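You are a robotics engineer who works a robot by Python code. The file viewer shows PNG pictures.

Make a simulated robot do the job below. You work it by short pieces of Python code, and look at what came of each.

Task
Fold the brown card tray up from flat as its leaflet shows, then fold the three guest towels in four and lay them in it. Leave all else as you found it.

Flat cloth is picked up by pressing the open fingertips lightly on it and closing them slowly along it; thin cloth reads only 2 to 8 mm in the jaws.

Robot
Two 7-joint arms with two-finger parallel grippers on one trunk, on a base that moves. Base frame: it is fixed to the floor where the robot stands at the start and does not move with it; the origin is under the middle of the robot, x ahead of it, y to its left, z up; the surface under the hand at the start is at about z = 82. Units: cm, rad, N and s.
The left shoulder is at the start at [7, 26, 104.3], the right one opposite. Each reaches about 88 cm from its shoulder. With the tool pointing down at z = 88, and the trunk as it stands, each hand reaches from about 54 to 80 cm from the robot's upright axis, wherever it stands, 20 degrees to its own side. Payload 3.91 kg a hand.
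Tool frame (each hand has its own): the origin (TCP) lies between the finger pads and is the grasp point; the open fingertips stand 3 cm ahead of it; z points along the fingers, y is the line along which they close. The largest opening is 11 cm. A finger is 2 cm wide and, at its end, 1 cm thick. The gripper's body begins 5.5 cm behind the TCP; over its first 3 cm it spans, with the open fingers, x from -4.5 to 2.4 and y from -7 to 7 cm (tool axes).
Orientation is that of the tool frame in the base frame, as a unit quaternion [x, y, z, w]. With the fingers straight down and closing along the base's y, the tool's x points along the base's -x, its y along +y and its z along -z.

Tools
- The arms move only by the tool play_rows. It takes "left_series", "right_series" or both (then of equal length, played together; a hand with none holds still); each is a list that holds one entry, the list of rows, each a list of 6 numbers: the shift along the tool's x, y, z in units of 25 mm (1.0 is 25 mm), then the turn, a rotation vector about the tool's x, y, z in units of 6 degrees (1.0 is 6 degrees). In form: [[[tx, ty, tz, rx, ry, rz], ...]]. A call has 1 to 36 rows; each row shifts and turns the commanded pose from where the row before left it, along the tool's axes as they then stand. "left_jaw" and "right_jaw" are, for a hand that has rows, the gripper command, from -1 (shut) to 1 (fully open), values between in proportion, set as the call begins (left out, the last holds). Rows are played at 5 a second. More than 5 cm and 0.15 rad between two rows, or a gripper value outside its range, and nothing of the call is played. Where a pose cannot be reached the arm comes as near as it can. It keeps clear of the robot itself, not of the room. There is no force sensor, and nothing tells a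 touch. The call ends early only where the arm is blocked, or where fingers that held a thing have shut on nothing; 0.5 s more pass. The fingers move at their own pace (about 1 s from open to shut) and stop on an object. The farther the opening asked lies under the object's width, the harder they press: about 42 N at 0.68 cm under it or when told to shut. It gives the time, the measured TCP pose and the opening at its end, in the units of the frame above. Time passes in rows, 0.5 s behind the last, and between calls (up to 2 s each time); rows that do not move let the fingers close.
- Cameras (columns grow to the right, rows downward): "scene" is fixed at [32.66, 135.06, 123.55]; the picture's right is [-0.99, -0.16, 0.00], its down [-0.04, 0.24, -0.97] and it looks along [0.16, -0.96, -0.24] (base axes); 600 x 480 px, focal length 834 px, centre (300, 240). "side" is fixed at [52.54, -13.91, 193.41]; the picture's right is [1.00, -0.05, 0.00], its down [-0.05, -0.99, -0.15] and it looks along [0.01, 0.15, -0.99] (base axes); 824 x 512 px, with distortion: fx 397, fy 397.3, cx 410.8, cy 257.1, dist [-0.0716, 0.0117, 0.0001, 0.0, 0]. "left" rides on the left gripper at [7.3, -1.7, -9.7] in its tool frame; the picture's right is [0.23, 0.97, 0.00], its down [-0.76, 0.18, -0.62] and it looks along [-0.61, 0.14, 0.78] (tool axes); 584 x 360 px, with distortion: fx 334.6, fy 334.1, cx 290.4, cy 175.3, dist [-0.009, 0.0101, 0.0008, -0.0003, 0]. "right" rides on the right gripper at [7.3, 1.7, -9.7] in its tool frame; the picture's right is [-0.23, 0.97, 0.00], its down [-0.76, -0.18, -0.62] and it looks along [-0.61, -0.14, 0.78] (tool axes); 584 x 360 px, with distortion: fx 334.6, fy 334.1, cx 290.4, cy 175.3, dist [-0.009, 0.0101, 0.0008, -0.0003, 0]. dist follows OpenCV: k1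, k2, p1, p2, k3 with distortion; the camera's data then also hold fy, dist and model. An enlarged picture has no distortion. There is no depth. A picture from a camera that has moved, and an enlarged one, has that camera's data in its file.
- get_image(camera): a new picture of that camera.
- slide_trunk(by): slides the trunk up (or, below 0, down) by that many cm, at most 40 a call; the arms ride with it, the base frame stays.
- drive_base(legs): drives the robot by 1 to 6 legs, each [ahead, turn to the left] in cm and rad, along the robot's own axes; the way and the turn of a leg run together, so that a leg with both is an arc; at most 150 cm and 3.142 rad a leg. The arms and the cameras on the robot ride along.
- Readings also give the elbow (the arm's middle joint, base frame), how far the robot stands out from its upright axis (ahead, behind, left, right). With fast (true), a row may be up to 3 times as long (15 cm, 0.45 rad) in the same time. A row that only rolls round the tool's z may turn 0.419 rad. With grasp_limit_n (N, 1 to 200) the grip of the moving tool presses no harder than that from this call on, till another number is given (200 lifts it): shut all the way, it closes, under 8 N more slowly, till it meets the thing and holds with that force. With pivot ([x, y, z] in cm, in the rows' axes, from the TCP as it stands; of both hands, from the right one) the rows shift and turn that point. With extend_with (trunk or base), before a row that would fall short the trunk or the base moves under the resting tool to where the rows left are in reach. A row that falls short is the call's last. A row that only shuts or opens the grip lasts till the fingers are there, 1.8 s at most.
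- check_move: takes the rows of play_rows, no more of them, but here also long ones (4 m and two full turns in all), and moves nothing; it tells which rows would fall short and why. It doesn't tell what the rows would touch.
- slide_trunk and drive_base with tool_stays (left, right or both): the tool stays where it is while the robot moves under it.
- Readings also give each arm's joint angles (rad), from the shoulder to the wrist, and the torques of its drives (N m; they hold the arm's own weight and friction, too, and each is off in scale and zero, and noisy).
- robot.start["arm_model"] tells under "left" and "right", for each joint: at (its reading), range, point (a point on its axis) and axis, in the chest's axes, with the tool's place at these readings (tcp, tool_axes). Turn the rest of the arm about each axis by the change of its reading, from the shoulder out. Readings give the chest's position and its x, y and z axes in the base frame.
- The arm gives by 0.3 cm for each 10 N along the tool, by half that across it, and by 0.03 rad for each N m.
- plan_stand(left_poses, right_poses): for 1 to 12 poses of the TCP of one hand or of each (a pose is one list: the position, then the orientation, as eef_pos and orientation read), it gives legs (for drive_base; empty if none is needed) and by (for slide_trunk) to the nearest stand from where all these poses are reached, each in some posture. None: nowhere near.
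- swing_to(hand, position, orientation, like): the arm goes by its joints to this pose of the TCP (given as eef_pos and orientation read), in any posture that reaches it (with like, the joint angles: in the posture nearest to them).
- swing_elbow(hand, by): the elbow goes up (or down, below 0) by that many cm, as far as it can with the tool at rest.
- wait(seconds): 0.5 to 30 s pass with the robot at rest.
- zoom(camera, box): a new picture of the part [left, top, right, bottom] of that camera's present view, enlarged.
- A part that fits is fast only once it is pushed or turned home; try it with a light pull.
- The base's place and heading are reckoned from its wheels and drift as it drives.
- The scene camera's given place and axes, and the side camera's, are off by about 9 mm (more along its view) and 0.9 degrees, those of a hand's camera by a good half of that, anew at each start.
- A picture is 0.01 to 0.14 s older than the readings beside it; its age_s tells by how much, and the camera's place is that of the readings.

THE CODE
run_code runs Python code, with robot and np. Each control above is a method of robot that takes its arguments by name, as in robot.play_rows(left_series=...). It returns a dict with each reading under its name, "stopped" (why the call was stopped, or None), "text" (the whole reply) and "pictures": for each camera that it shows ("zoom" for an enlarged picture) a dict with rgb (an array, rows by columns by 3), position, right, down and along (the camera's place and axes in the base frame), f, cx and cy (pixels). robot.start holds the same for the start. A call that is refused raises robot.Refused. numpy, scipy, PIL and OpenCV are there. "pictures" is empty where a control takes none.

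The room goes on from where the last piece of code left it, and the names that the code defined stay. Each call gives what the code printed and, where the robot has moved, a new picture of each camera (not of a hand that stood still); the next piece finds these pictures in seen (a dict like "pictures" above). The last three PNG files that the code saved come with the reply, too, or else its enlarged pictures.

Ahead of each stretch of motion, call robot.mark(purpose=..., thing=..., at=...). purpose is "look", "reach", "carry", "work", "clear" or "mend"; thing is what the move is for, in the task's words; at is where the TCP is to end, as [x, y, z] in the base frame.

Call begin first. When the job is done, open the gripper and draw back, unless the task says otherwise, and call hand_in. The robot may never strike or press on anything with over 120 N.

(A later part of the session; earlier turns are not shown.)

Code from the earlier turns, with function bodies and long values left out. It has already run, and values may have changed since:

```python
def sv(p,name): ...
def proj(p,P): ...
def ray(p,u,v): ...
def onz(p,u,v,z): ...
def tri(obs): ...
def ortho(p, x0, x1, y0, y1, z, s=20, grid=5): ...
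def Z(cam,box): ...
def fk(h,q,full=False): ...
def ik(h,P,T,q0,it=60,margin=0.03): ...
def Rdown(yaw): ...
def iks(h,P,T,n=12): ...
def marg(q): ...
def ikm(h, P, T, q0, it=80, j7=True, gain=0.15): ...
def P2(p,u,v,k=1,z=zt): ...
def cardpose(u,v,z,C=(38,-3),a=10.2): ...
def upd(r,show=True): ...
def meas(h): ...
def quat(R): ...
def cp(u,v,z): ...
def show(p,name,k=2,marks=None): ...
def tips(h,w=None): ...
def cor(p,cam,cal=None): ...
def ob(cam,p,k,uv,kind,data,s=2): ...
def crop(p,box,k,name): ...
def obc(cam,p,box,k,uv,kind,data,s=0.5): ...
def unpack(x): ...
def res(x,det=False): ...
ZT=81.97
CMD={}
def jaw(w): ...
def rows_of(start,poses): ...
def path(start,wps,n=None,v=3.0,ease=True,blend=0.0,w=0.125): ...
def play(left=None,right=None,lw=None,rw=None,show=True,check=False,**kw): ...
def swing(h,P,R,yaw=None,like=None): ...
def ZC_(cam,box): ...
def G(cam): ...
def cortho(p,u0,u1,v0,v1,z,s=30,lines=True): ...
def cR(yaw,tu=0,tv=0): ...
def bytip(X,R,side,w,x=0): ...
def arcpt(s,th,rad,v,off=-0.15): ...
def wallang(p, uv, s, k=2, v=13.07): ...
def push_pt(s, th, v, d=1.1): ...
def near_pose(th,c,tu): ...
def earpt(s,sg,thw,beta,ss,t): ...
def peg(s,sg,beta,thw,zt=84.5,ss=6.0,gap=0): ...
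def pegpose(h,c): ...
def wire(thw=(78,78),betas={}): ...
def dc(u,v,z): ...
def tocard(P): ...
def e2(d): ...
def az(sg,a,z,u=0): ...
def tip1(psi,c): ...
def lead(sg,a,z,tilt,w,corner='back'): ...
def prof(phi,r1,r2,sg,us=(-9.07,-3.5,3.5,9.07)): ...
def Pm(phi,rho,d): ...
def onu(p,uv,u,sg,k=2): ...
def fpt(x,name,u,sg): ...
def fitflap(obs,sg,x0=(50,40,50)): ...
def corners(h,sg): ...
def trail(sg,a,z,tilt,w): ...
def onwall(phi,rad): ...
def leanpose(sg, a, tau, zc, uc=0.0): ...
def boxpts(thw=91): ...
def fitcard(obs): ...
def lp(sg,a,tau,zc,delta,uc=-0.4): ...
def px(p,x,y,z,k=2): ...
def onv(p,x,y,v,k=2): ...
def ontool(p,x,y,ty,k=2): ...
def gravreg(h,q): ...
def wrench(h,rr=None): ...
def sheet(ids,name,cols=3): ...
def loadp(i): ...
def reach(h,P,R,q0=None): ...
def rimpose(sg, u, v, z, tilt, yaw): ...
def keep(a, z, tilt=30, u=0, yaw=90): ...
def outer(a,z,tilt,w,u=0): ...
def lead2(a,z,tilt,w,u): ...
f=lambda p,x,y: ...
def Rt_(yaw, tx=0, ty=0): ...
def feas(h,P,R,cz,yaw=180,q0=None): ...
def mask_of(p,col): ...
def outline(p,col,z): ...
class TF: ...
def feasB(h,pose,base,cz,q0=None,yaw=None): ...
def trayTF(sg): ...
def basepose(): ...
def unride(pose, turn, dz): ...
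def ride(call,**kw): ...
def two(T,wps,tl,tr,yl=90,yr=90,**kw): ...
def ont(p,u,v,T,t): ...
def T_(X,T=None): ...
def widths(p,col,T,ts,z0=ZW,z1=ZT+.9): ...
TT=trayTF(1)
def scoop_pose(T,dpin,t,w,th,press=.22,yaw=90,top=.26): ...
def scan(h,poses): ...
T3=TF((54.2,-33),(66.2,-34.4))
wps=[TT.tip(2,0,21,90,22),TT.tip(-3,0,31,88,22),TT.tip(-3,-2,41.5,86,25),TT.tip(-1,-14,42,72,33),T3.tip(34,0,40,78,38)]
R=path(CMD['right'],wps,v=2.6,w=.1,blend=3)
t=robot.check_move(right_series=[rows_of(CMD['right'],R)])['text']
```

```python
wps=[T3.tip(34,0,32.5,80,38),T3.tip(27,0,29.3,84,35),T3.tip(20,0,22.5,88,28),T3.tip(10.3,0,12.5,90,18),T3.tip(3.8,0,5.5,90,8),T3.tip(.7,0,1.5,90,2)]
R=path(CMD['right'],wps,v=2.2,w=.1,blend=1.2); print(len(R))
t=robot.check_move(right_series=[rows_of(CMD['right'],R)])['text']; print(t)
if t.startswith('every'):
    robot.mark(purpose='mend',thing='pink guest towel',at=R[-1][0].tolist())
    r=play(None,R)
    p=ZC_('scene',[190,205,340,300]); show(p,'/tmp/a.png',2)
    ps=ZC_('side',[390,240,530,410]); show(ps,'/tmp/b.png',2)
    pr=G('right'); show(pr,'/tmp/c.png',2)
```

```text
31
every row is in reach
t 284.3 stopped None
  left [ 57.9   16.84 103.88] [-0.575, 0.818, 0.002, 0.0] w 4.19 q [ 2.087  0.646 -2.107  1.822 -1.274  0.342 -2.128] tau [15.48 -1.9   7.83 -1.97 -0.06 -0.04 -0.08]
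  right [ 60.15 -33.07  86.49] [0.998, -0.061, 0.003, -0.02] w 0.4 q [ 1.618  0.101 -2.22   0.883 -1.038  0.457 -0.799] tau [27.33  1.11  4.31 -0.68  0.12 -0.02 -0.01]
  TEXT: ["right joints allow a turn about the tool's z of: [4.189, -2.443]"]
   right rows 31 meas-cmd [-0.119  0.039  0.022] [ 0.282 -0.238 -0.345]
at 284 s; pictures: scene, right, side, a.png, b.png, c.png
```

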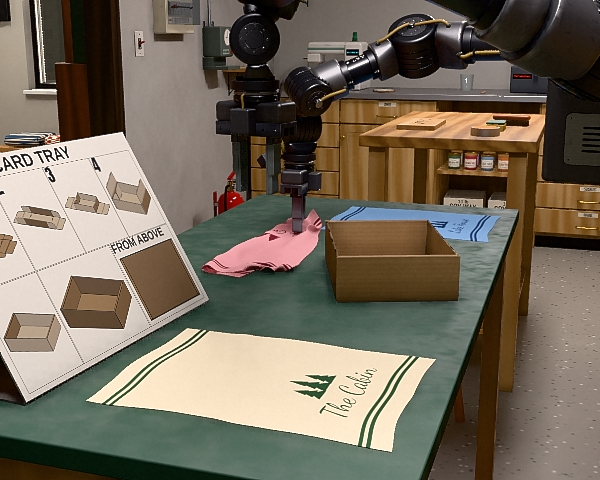

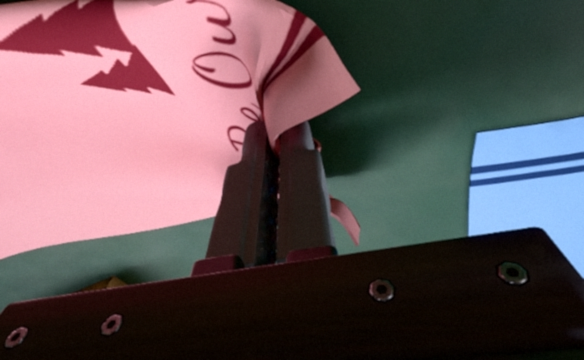

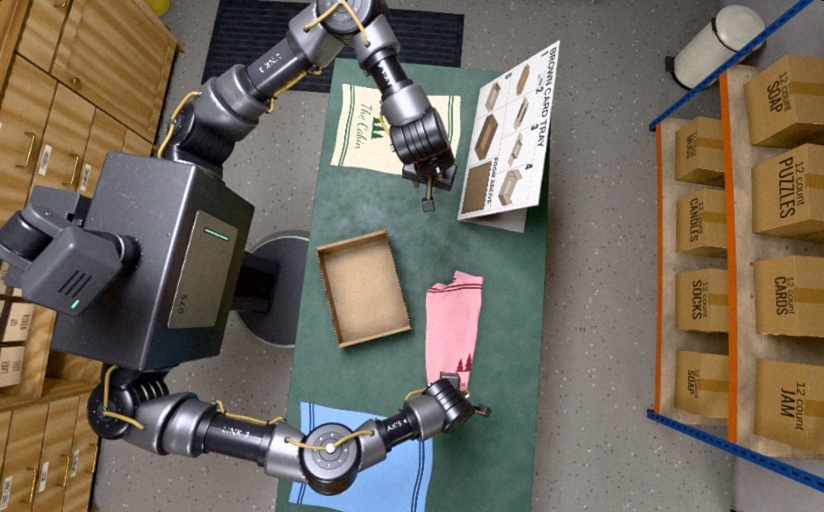

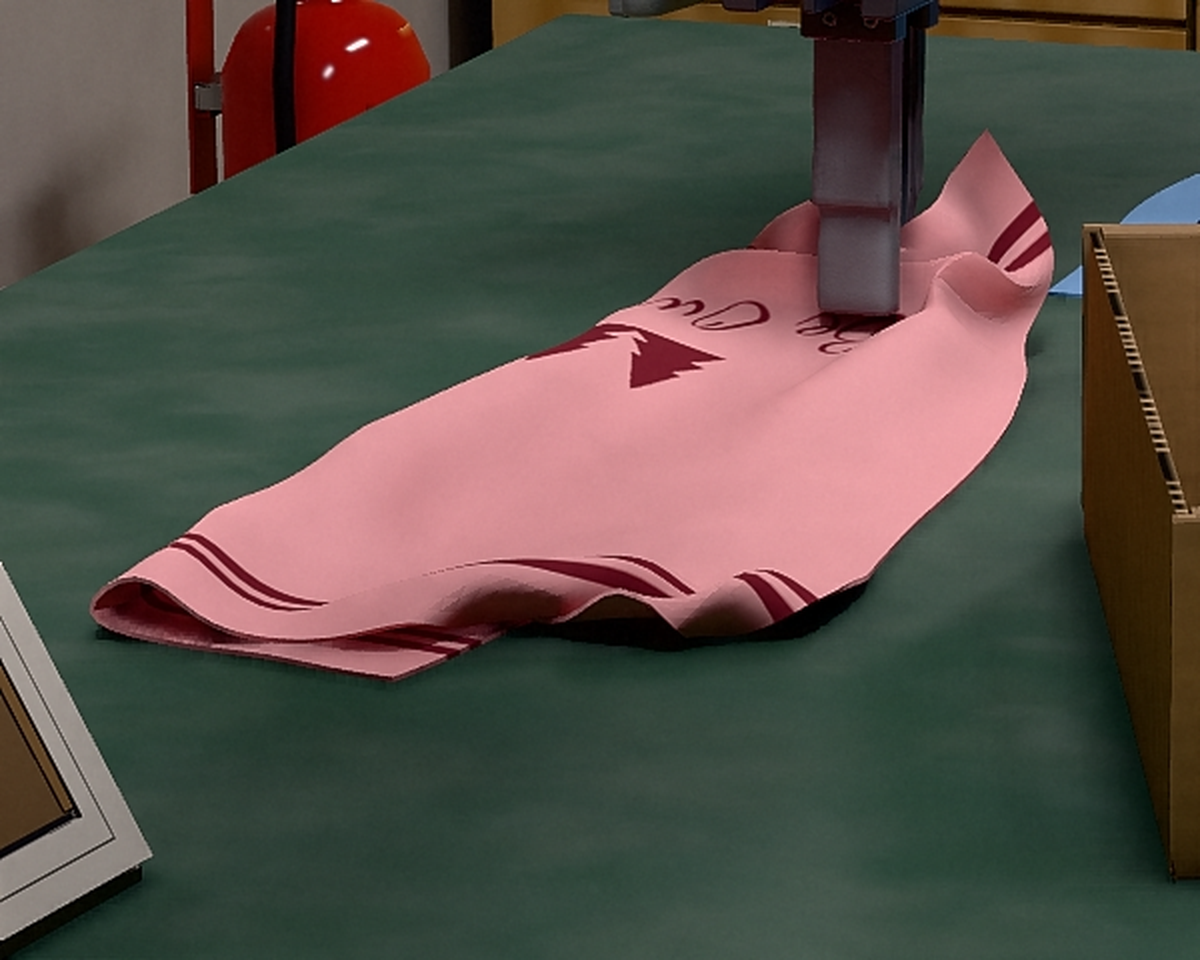

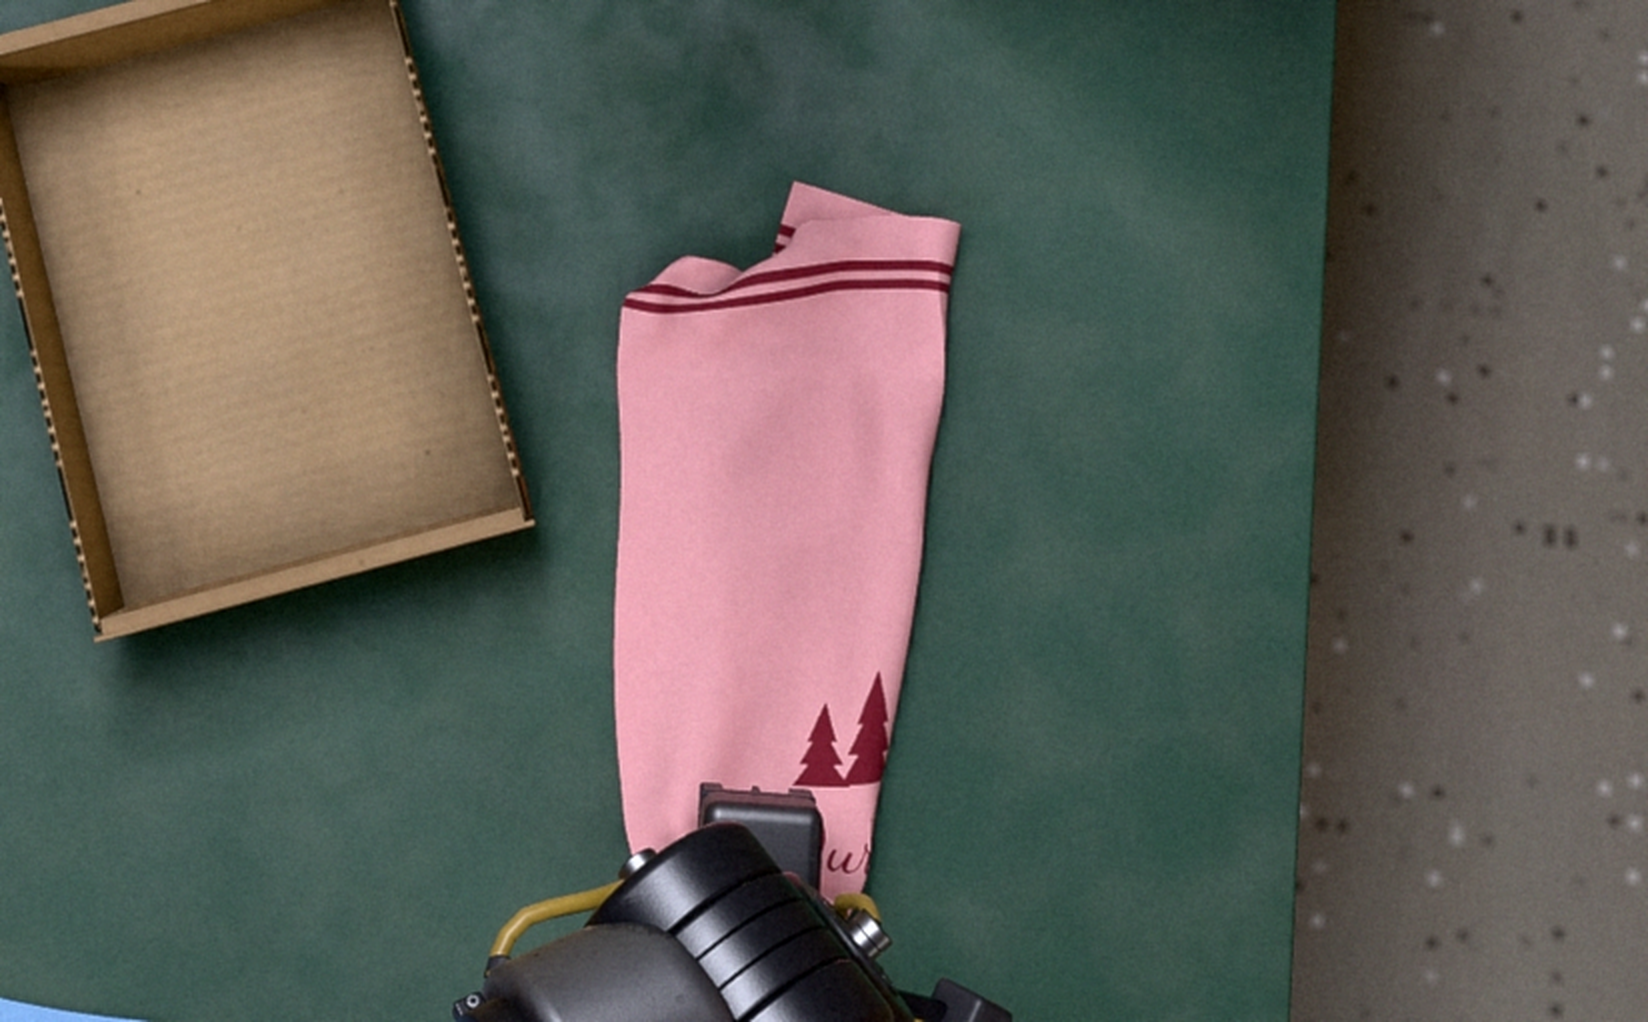

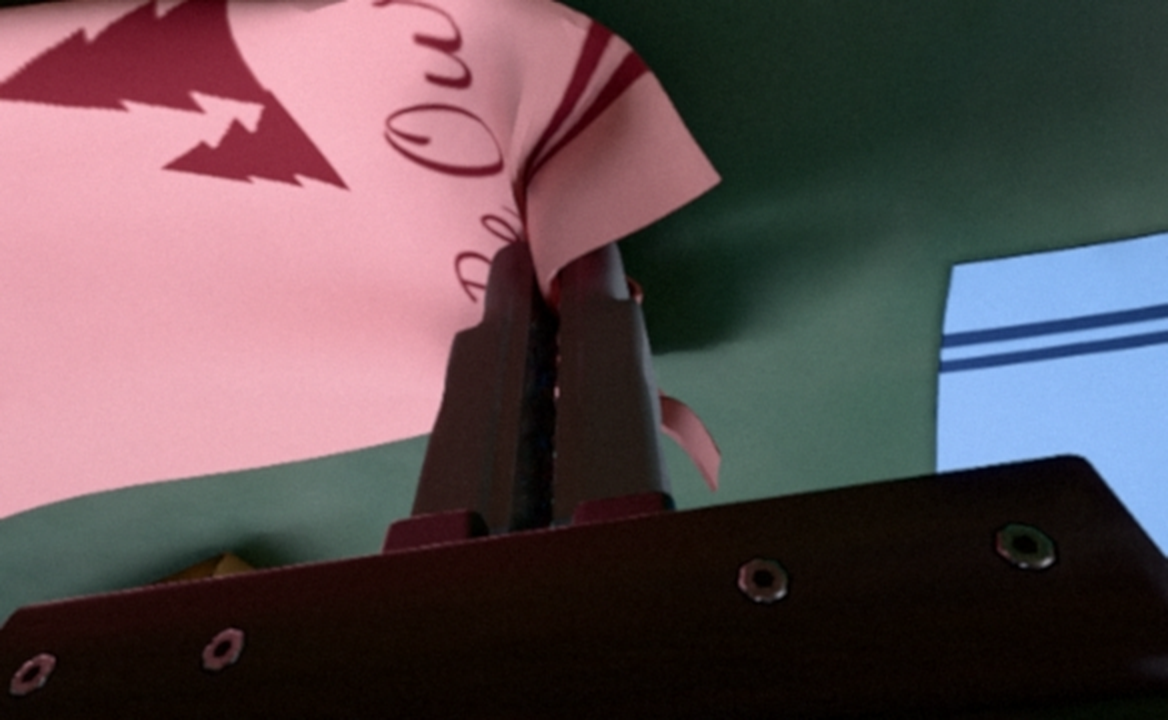

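```python
R=[CMD['right']]+path(CMD['right'],[T3.tip(.5,0,5.5,90,0),T3.tip(-.5,5,9,50,0)],v=2,w=.14,blend=1.5)
robot.mark(purpose='clear',thing='pink guest towel',at=R[-1][0].tolist())
r=play(None,R,None,5)
p=ZC_('scene',[190,195,340,290]); show(p,'/tmp/a.png',2)
ps=ZC_('side',[390,250,530,420]); show(ps,'/tmp/b.png',2)
pr=G('right'); show(pr,'/tmp/c.png',2)
```

```text
t 287.5 stopped None
  left [ 57.92  16.81 103.88] [-0.575, 0.818, 0.002, 0.0] w 4.19 q [ 2.089  0.646 -2.107  1.822 -1.274  0.344 -2.128] tau [16.11 -2.23  7.87 -1.85 -0.01 -0.07 -0.04]
  right [ 55.04 -33.61  94.01] [0.918, -0.396, 0.002, -0.002] w 4.99 q [ 1.758  0.291 -2.014  1.297 -1.237  0.274  0.012] tau [25.97  0.76  6.58  0.36 -0.08  0.    0.  ]
  TEXT: ["right joints allow a turn about the tool's z of: [2.967, -3.316]"]
   right rows 11 meas-cmd [-0.136  0.007  0.04 ] [ 0.12  -0.301 -0.014]
at 288 s; pictures: scene, right, side, a.png, b.png, c.png
```

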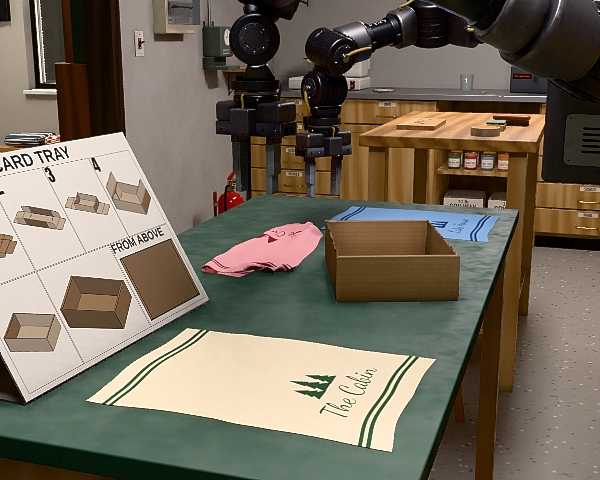

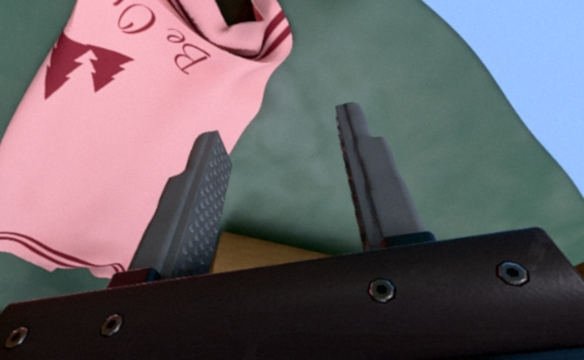

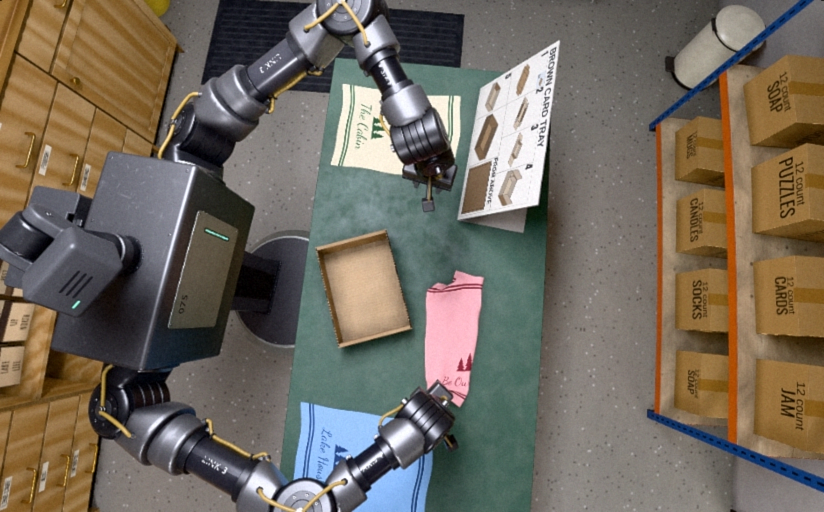

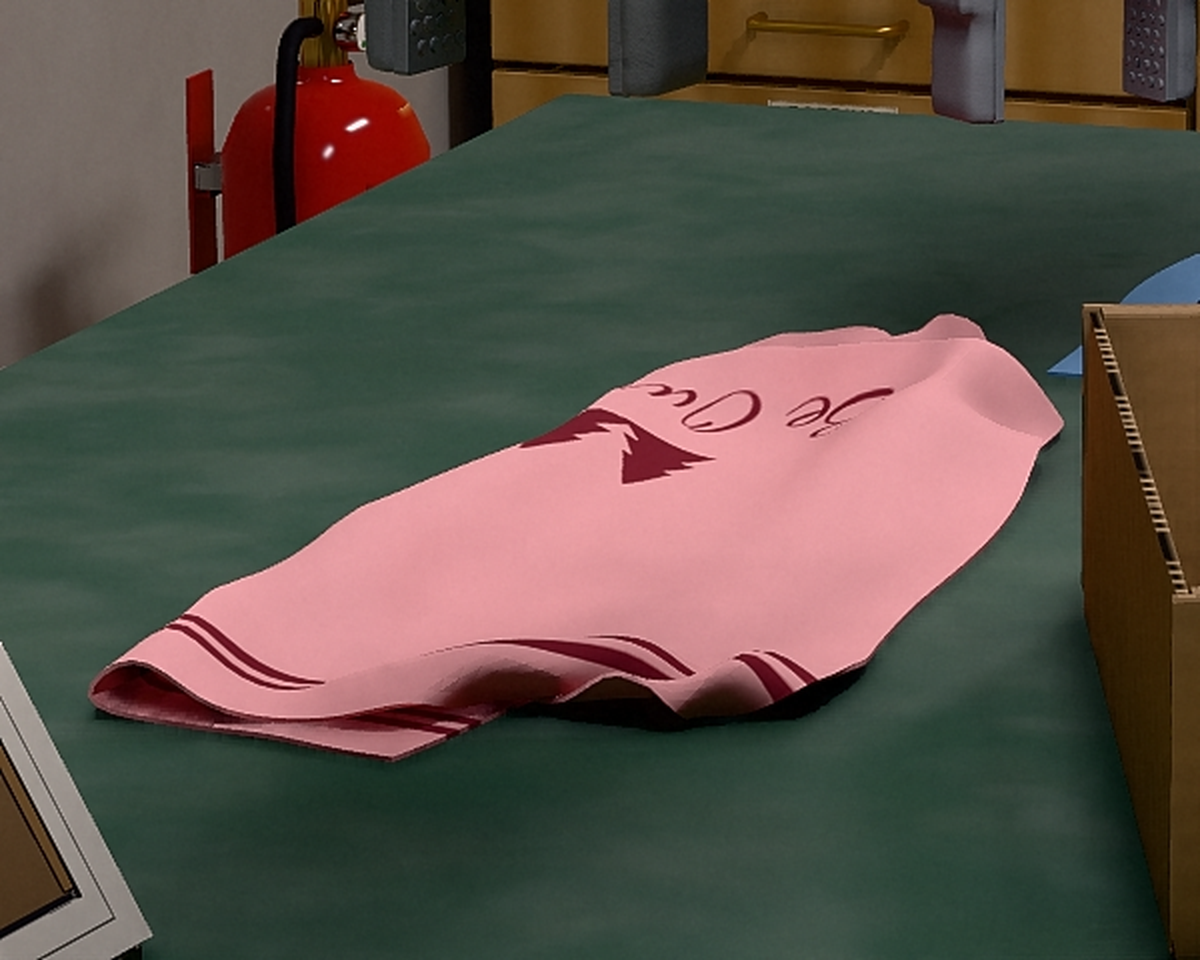

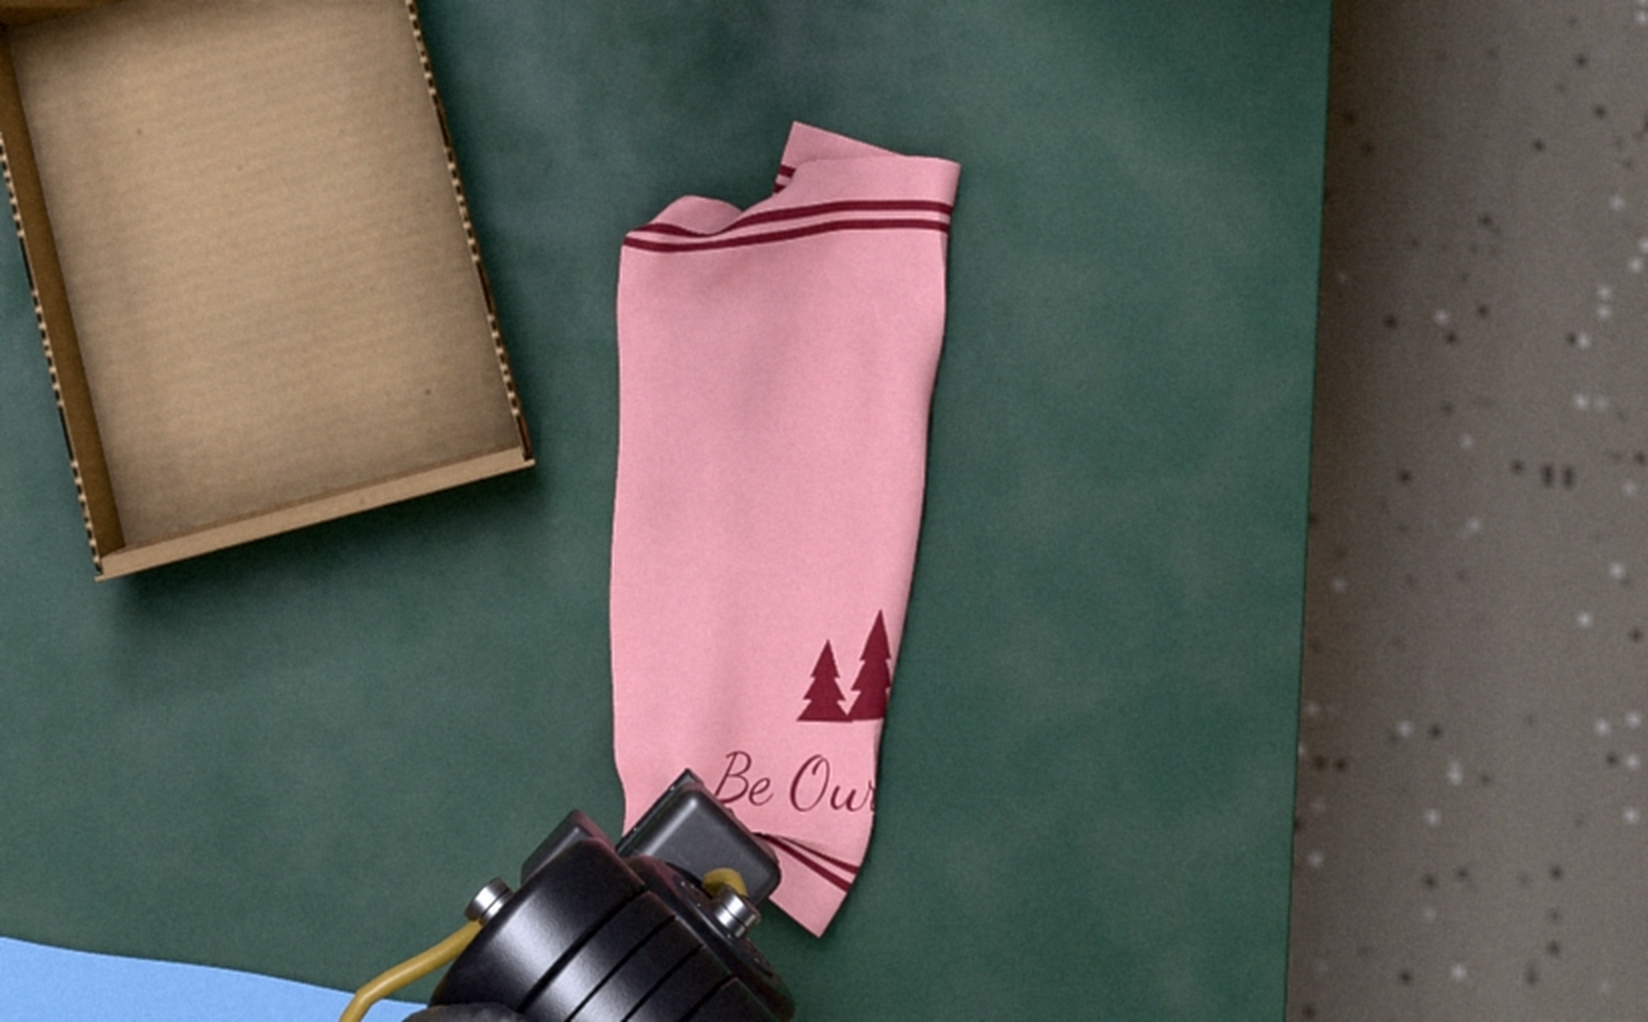

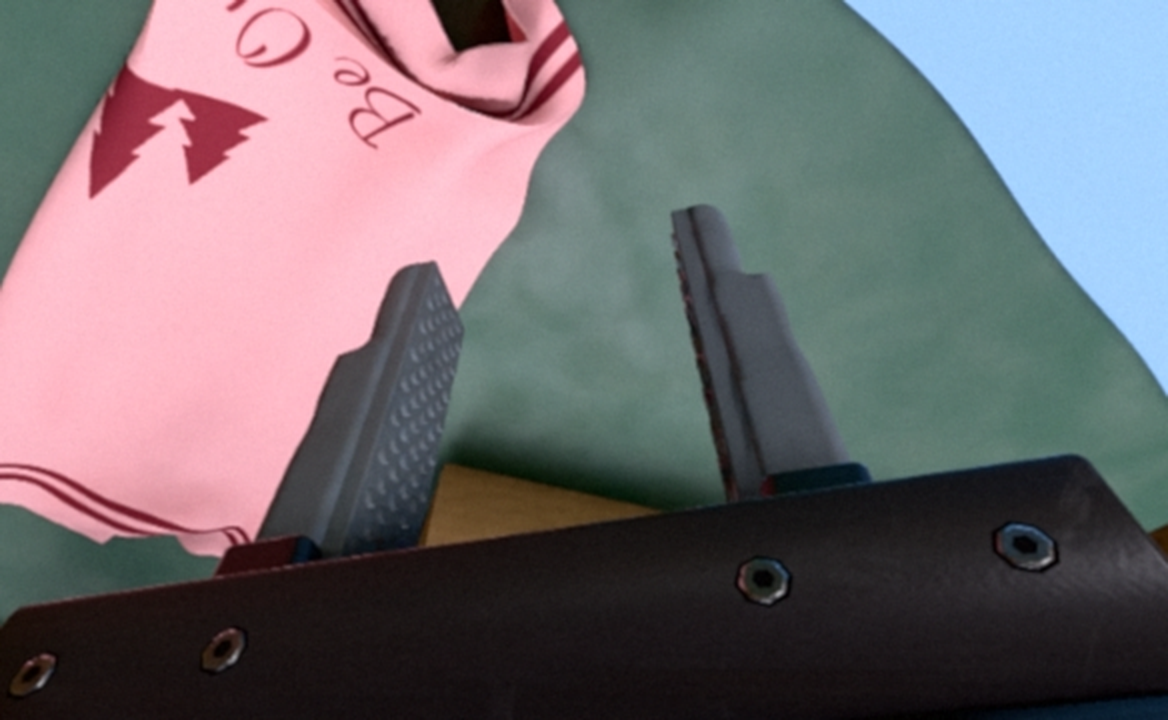

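```python
q=ZC_('right',[140,0,310,100]); show(q,'/tmp/a.png',2)
pa=ZC_('scene',[230,250,300,290]); show(pa,'/tmp/b.png',2)
pb=ZC_('side',[415,262,495,312]); show(pb,'/tmp/c.png',2)
```

```text
at 288 s; pictures: a.png, b.png, c.png
```

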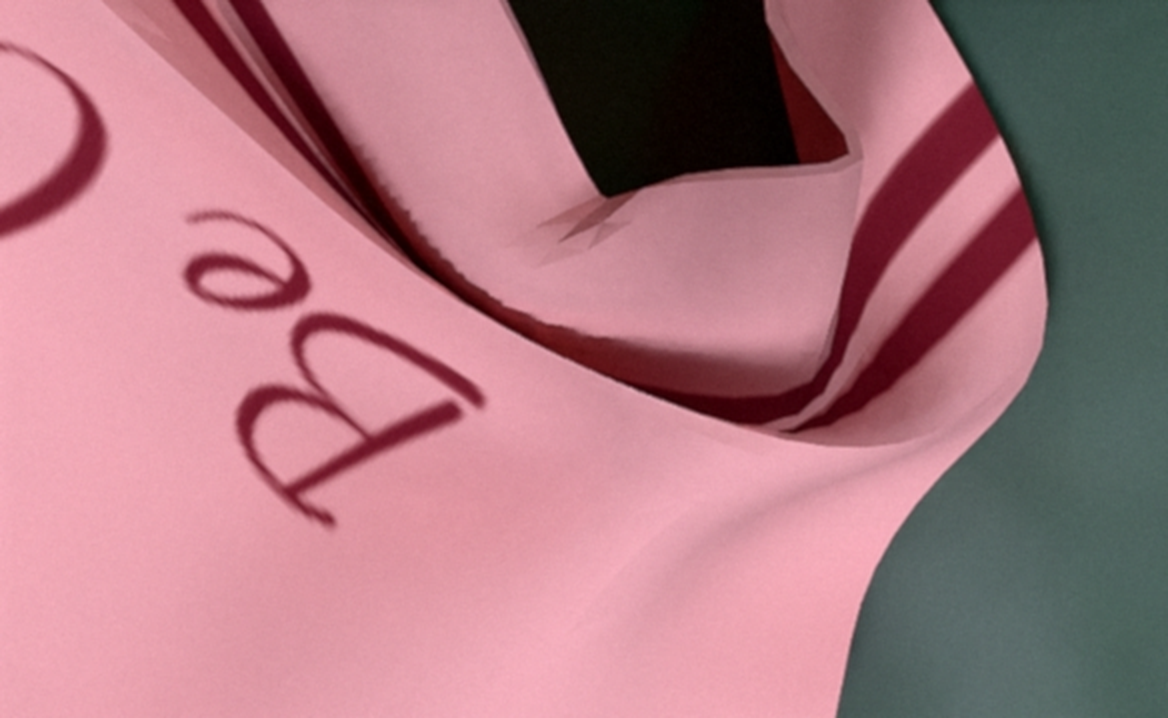

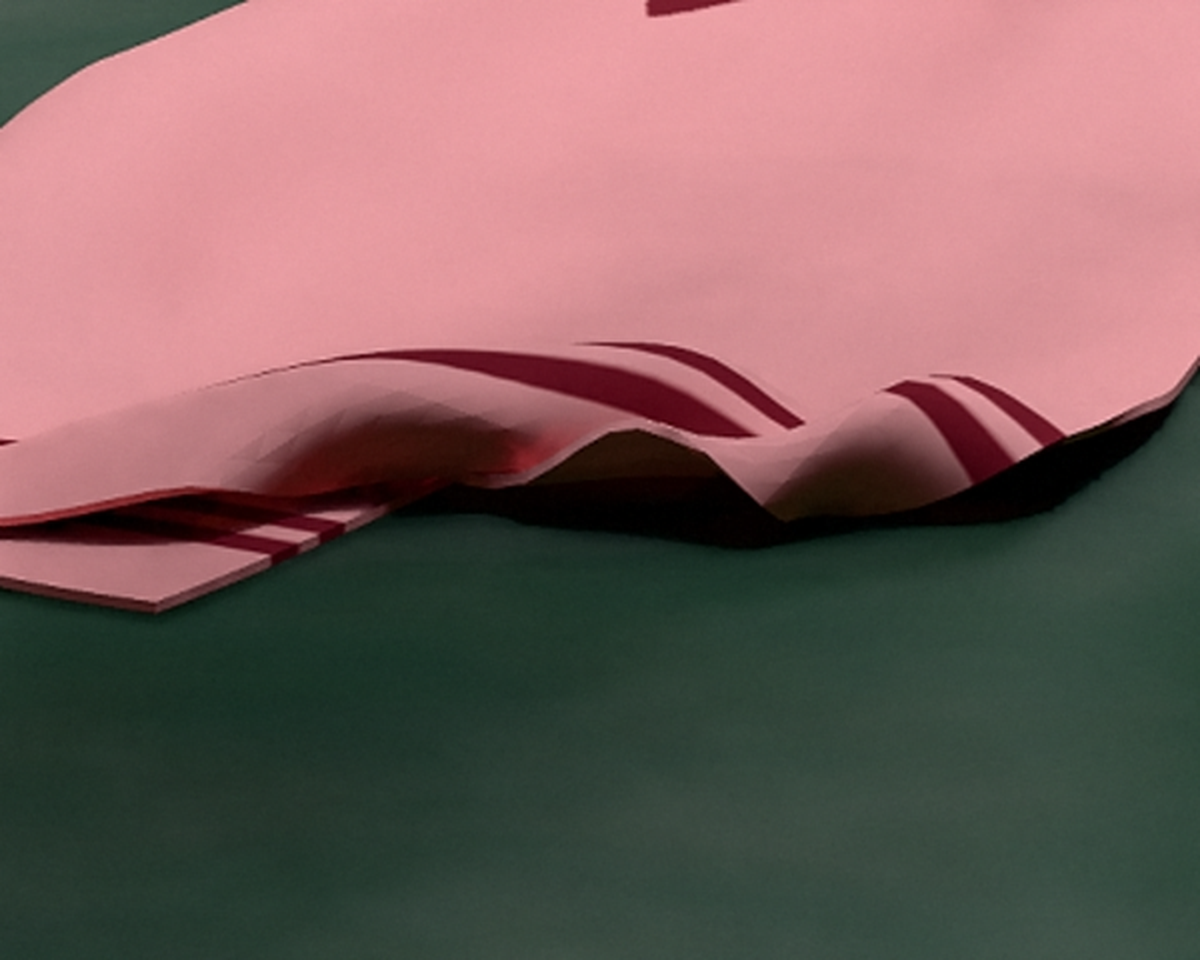

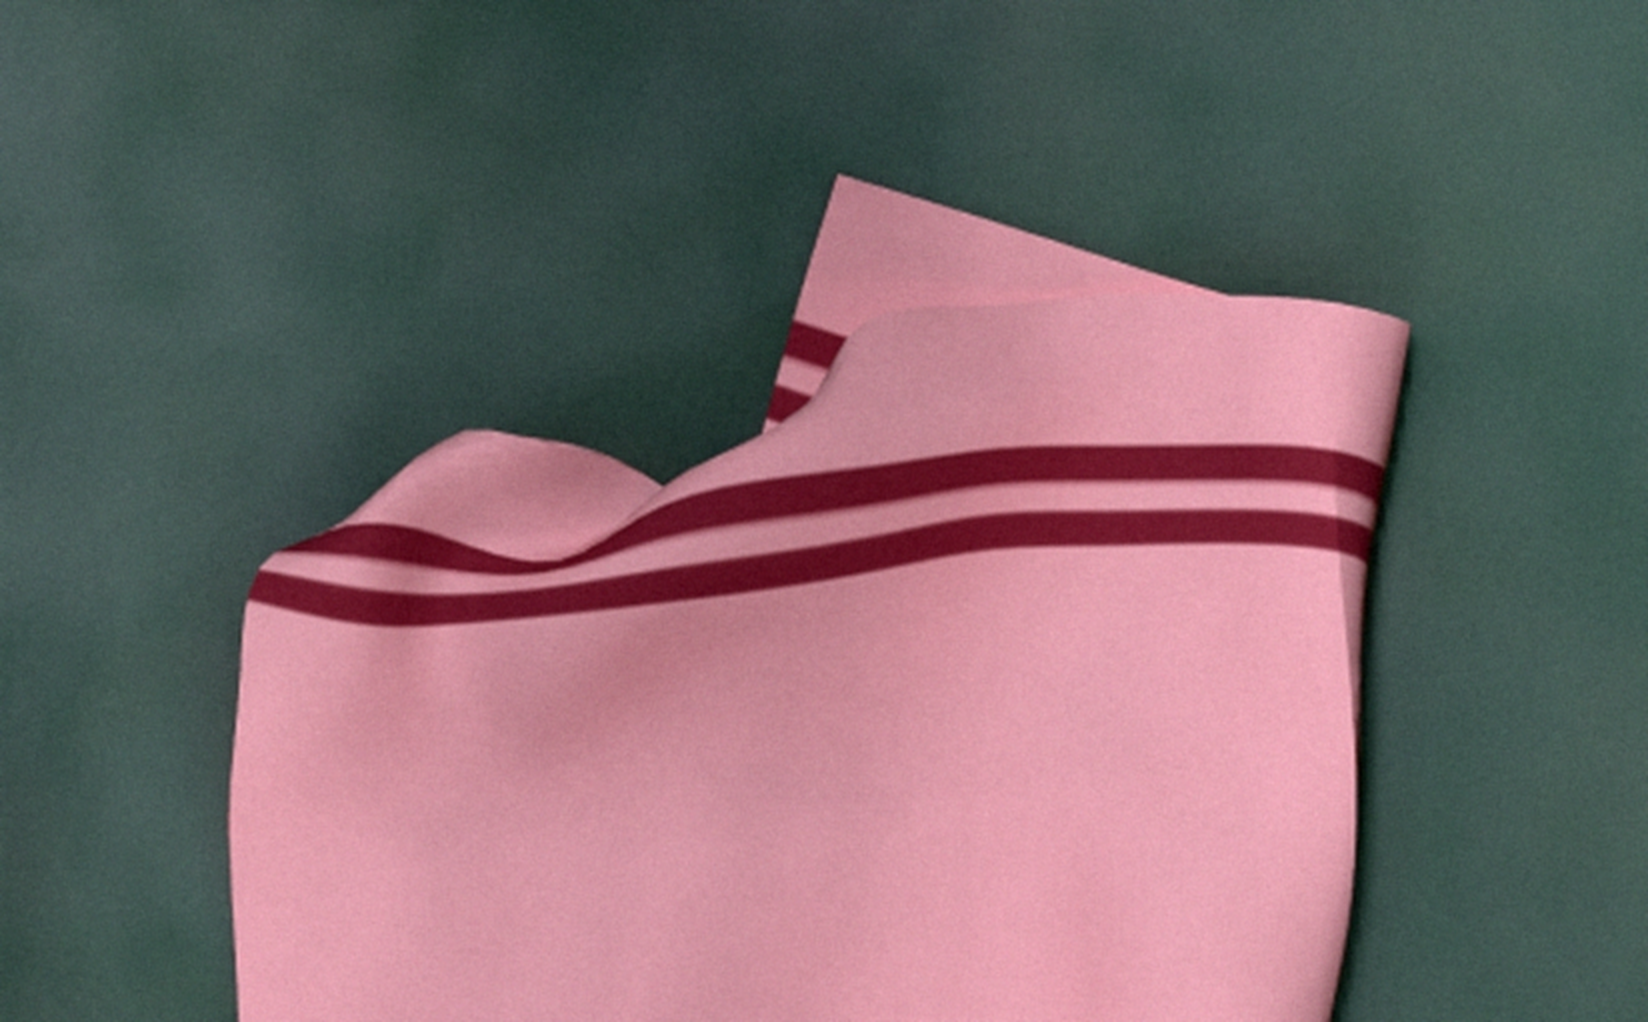

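```python
pr0=pr; q0_=q; ps0=ps
for x,y in [(627,235),(617,290),(620,380),(616,480),(610,590),(613,720),(622,790),(625,830)]: print(px(ps,x,y,ZT+.3).round(2))
for x,y in [(795,122),(960,163),(822,936),(862,870),(890,700)]: print('o',px(ps,x,y,ZT+.5).round(2))
X,e=tri([f(pa,1062,440),f(pb,248,602)]); print('L stripe in',X,X[2]-ZT,e)
X,e=tri([f(pa,978,482),f(pb,280,552)]); print('L stripe out',X,X[2]-ZT,e)
for x,y in [(965,75),(1035,235),(1045,330),(870,580)]: print('R edge',[px(q,x,y,ZT+h).round(1) for h in (.2,1.5,3)])
```

```text
[57.2  -6.78 82.27]
[56.56 -9.32 82.27]
[ 56.42 -13.5   82.27]
[ 55.92 -18.07  82.27]
[ 55.31 -23.03  82.27]
[ 55.06 -28.83  82.27]
[ 55.26 -31.94  82.27]
[ 55.28 -33.7   82.27]
o [65.49 -1.95 82.47]
o [73.11 -4.37 82.47]
o [ 63.81 -38.79  82.47]
o [ 65.85 -36.05  82.47]
o [ 67.74 -28.7   82.47]
L stripe in [56.951 -7.316 82.724] 0.7543164181349624 [0.02, 0.02]
L stripe out [57.584 -6.622 82.425] 0.455048847146287 [0.16, 0.16]
R edge [array([ 56.9, -36.5,  82.2]), array([ 57. , -36.7,  83.5]), array([ 57.1, -37. ,  85. ])]
R edge [array([ 55.7, -35.6,  82.2]), array([ 55.9, -35.9,  83.5]), array([ 56.1, -36.3,  85. ])]
R edge [array([ 55.2, -35. ,  82.2]), array([ 55.4, -35.3,  83.5]), array([ 55.6, -35.7,  85. ])]
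R edge [array([ 55.5, -32.1,  82.2]), array([ 55.7, -32.6,  83.5]), array([ 55.9, -33.2,  85. ])]
at 288 s; pictures: none, as the robot has not moved
```

```python
T4=TF((56.6,-8),(55.1,-33)); print(T4.a)
L=path(CMD['left'],[T4.tip(1.9,13,11,90,0),T4.tip(1.7,11,4.5,90,0)],v=2.6,blend=3)
R=path(CMD['right'],[T4.tip(1.7,-12,4.8,90,0)],n=len(L))
t=robot.check_move(left_series=[rows_of(CMD['left'],L)],right_series=[rows_of(CMD['right'],R)])['text']; print(t,len(L))
if t.startswith('every'):
    robot.mark(purpose='reach',thing='pink guest towel',at=R[-1][0].tolist())
    r=play(L,R,4.2,4.2)
    pr=G('right'); show(pr,'/tmp/a.png',2)
    q=ZC_('right',[150,0,450,185]); show(q,'/tmp/b.png',2)
    pl=G('left'); show(pl,'/tmp/c.png',2)
```

```text
-3.4336303624505224
every row is in reach 17
t 291.4 stopped None
  left [58.11 -9.77 89.3 ] [-0.685, 0.729, 0.003, -0.002] w 4.19 q [ 1.688 -0.035 -2.077  1.183 -1.136  0.302 -1.707] tau [19.04  1.05  6.57 -2.17  0.14 -0.07 -0.09]
  right [ 56.64 -32.53  89.72] [-0.685, 0.729, 0.001, 0.001] w 4.19 q [ 1.632  0.23  -1.946  1.124 -1.265  0.209  0.735] tau [26.6   1.16  6.22  1.05 -0.04 -0.08  0.03]
  TEXT: ["left joints allow a turn about the tool's z of: [1.571, -4.887]", "right joints allow a turn about the tool's z of: [2.269, -4.014]"]
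   left rows 17 meas-cmd [-0.096 -0.148 -0.17 ] [ 0.093  0.402 -0.131]
   right rows 17 meas-cmd [-0.188  0.05  -0.05 ] [ 0.162 -0.005 -0.131]
at 291 s; pictures: scene, right, left, side, a.png, b.png, c.png
```

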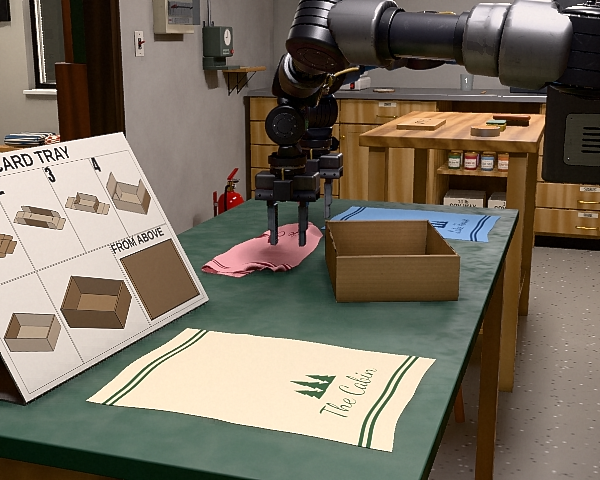

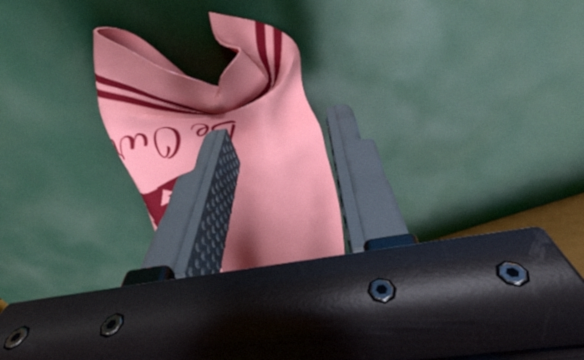

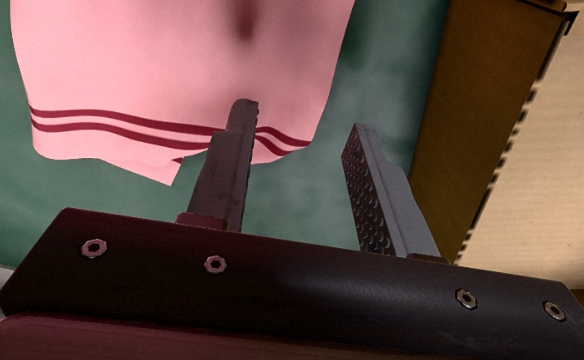

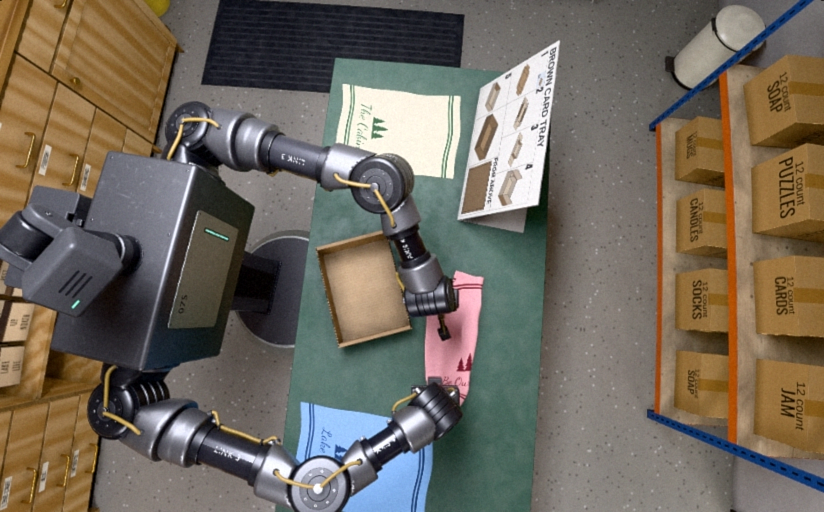

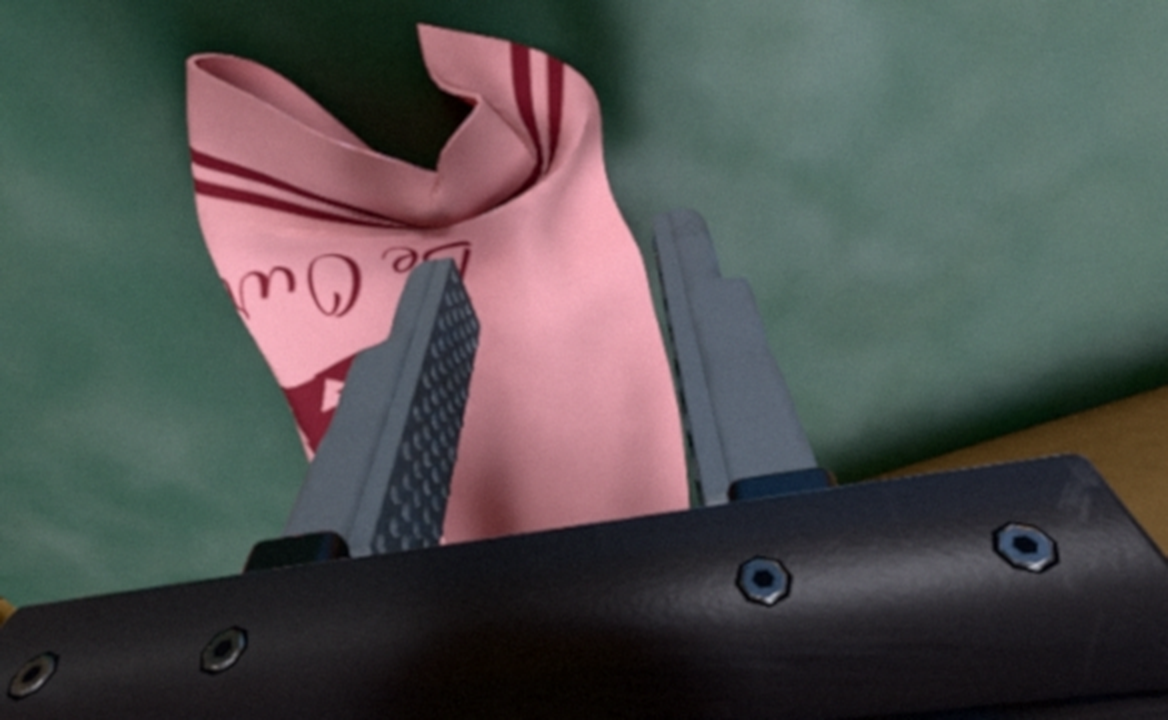

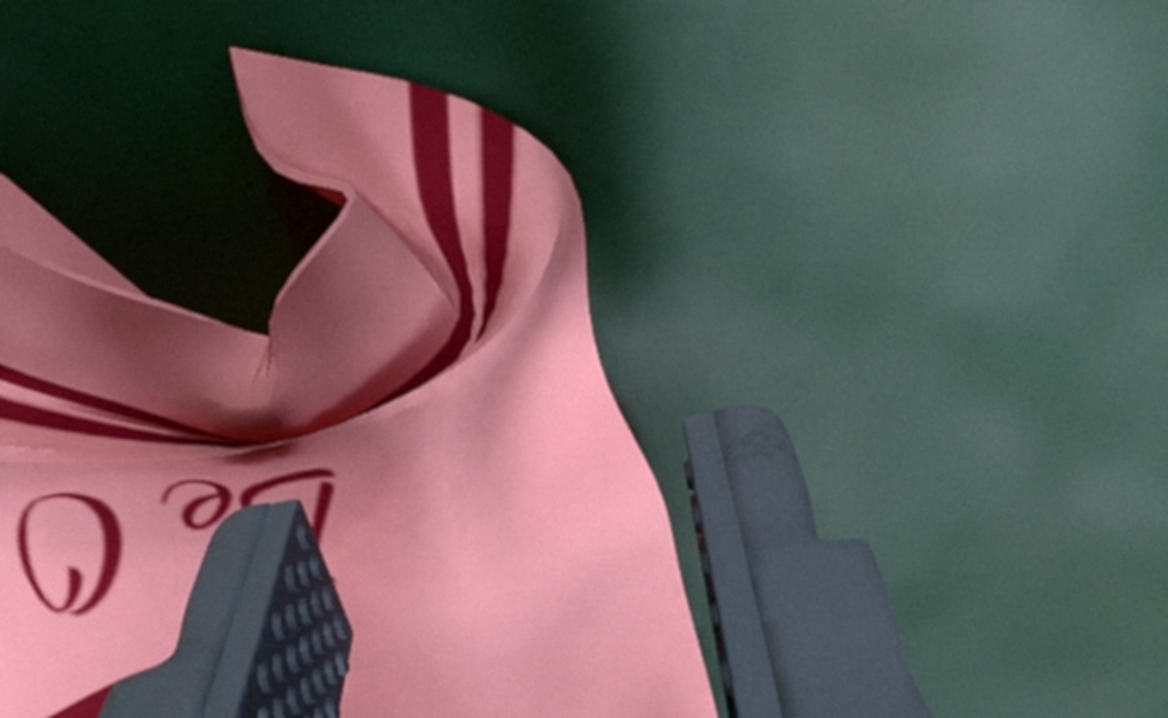

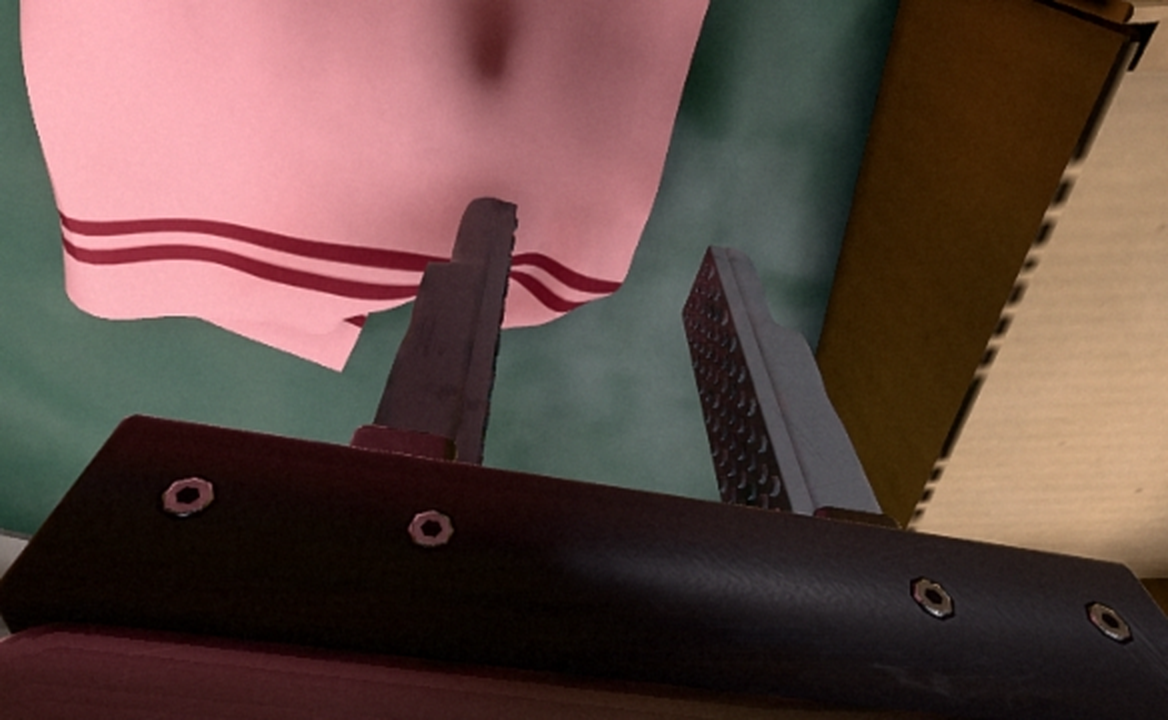

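```python
for a,b in [((968,78),(410,82)),((1035,235),(513,125)),((1045,330),(580,200)),((848,155),(345,198)),((607,197),(268,333))]:
    X,e=tri([f(q0_,*a),f(q,*b)]); print(T_(X,T4),e)
for x,y in [(597,350),(640,445),(668,520),(715,710)]: print([T_(px(q,x,y,ZT+h),T4) for h in (.2,1.)])
print('left');
for x,y in [(708,0),(680,110),(655,205),(628,275)]: print([T_(px(pl,x,y,ZT+h),T4) for h in (.2,.8)])
p=ZC_('scene',[285,205,335,265]); show(p,'/tmp/a.png',2)
```

```text
[  1.91 -15.82  -0.1 ] [0.01, 0.01]
[  0.75 -15.11   0.21] [0.01, 0.01]
[  0.18 -14.32   0.46] [0.23, 0.23]
[  2.63 -15.31   2.37] [0.03, 0.03]
[  4.06 -13.99   2.38] [0.03, 0.03]
[array([  0.33, -11.9 ,   0.2 ]), array([  0.28, -12.26,   1.  ])]
[array([  0.02, -10.29,   0.2 ]), array([ -0.02, -10.73,   1.  ])]
[array([-0.17, -8.92,  0.2 ]), array([-0.19, -9.42,  1.  ])]
[array([-0.3 , -4.96,  0.2 ]), array([-0.32, -5.64,  1.  ])]
left
[array([0.18, 5.95, 0.2 ]), array([0.31, 5.86, 0.8 ])]
[array([0.01, 8.54, 0.2 ]), array([0.15, 8.36, 0.8 ])]
[array([-0.14, 11.24,  0.2 ]), array([ 0.01, 10.97,  0.8 ])]
[array([-0.01, 13.65,  0.2 ]), array([ 0.13, 13.29,  0.8 ])]
at 291 s; pictures: a.png
```

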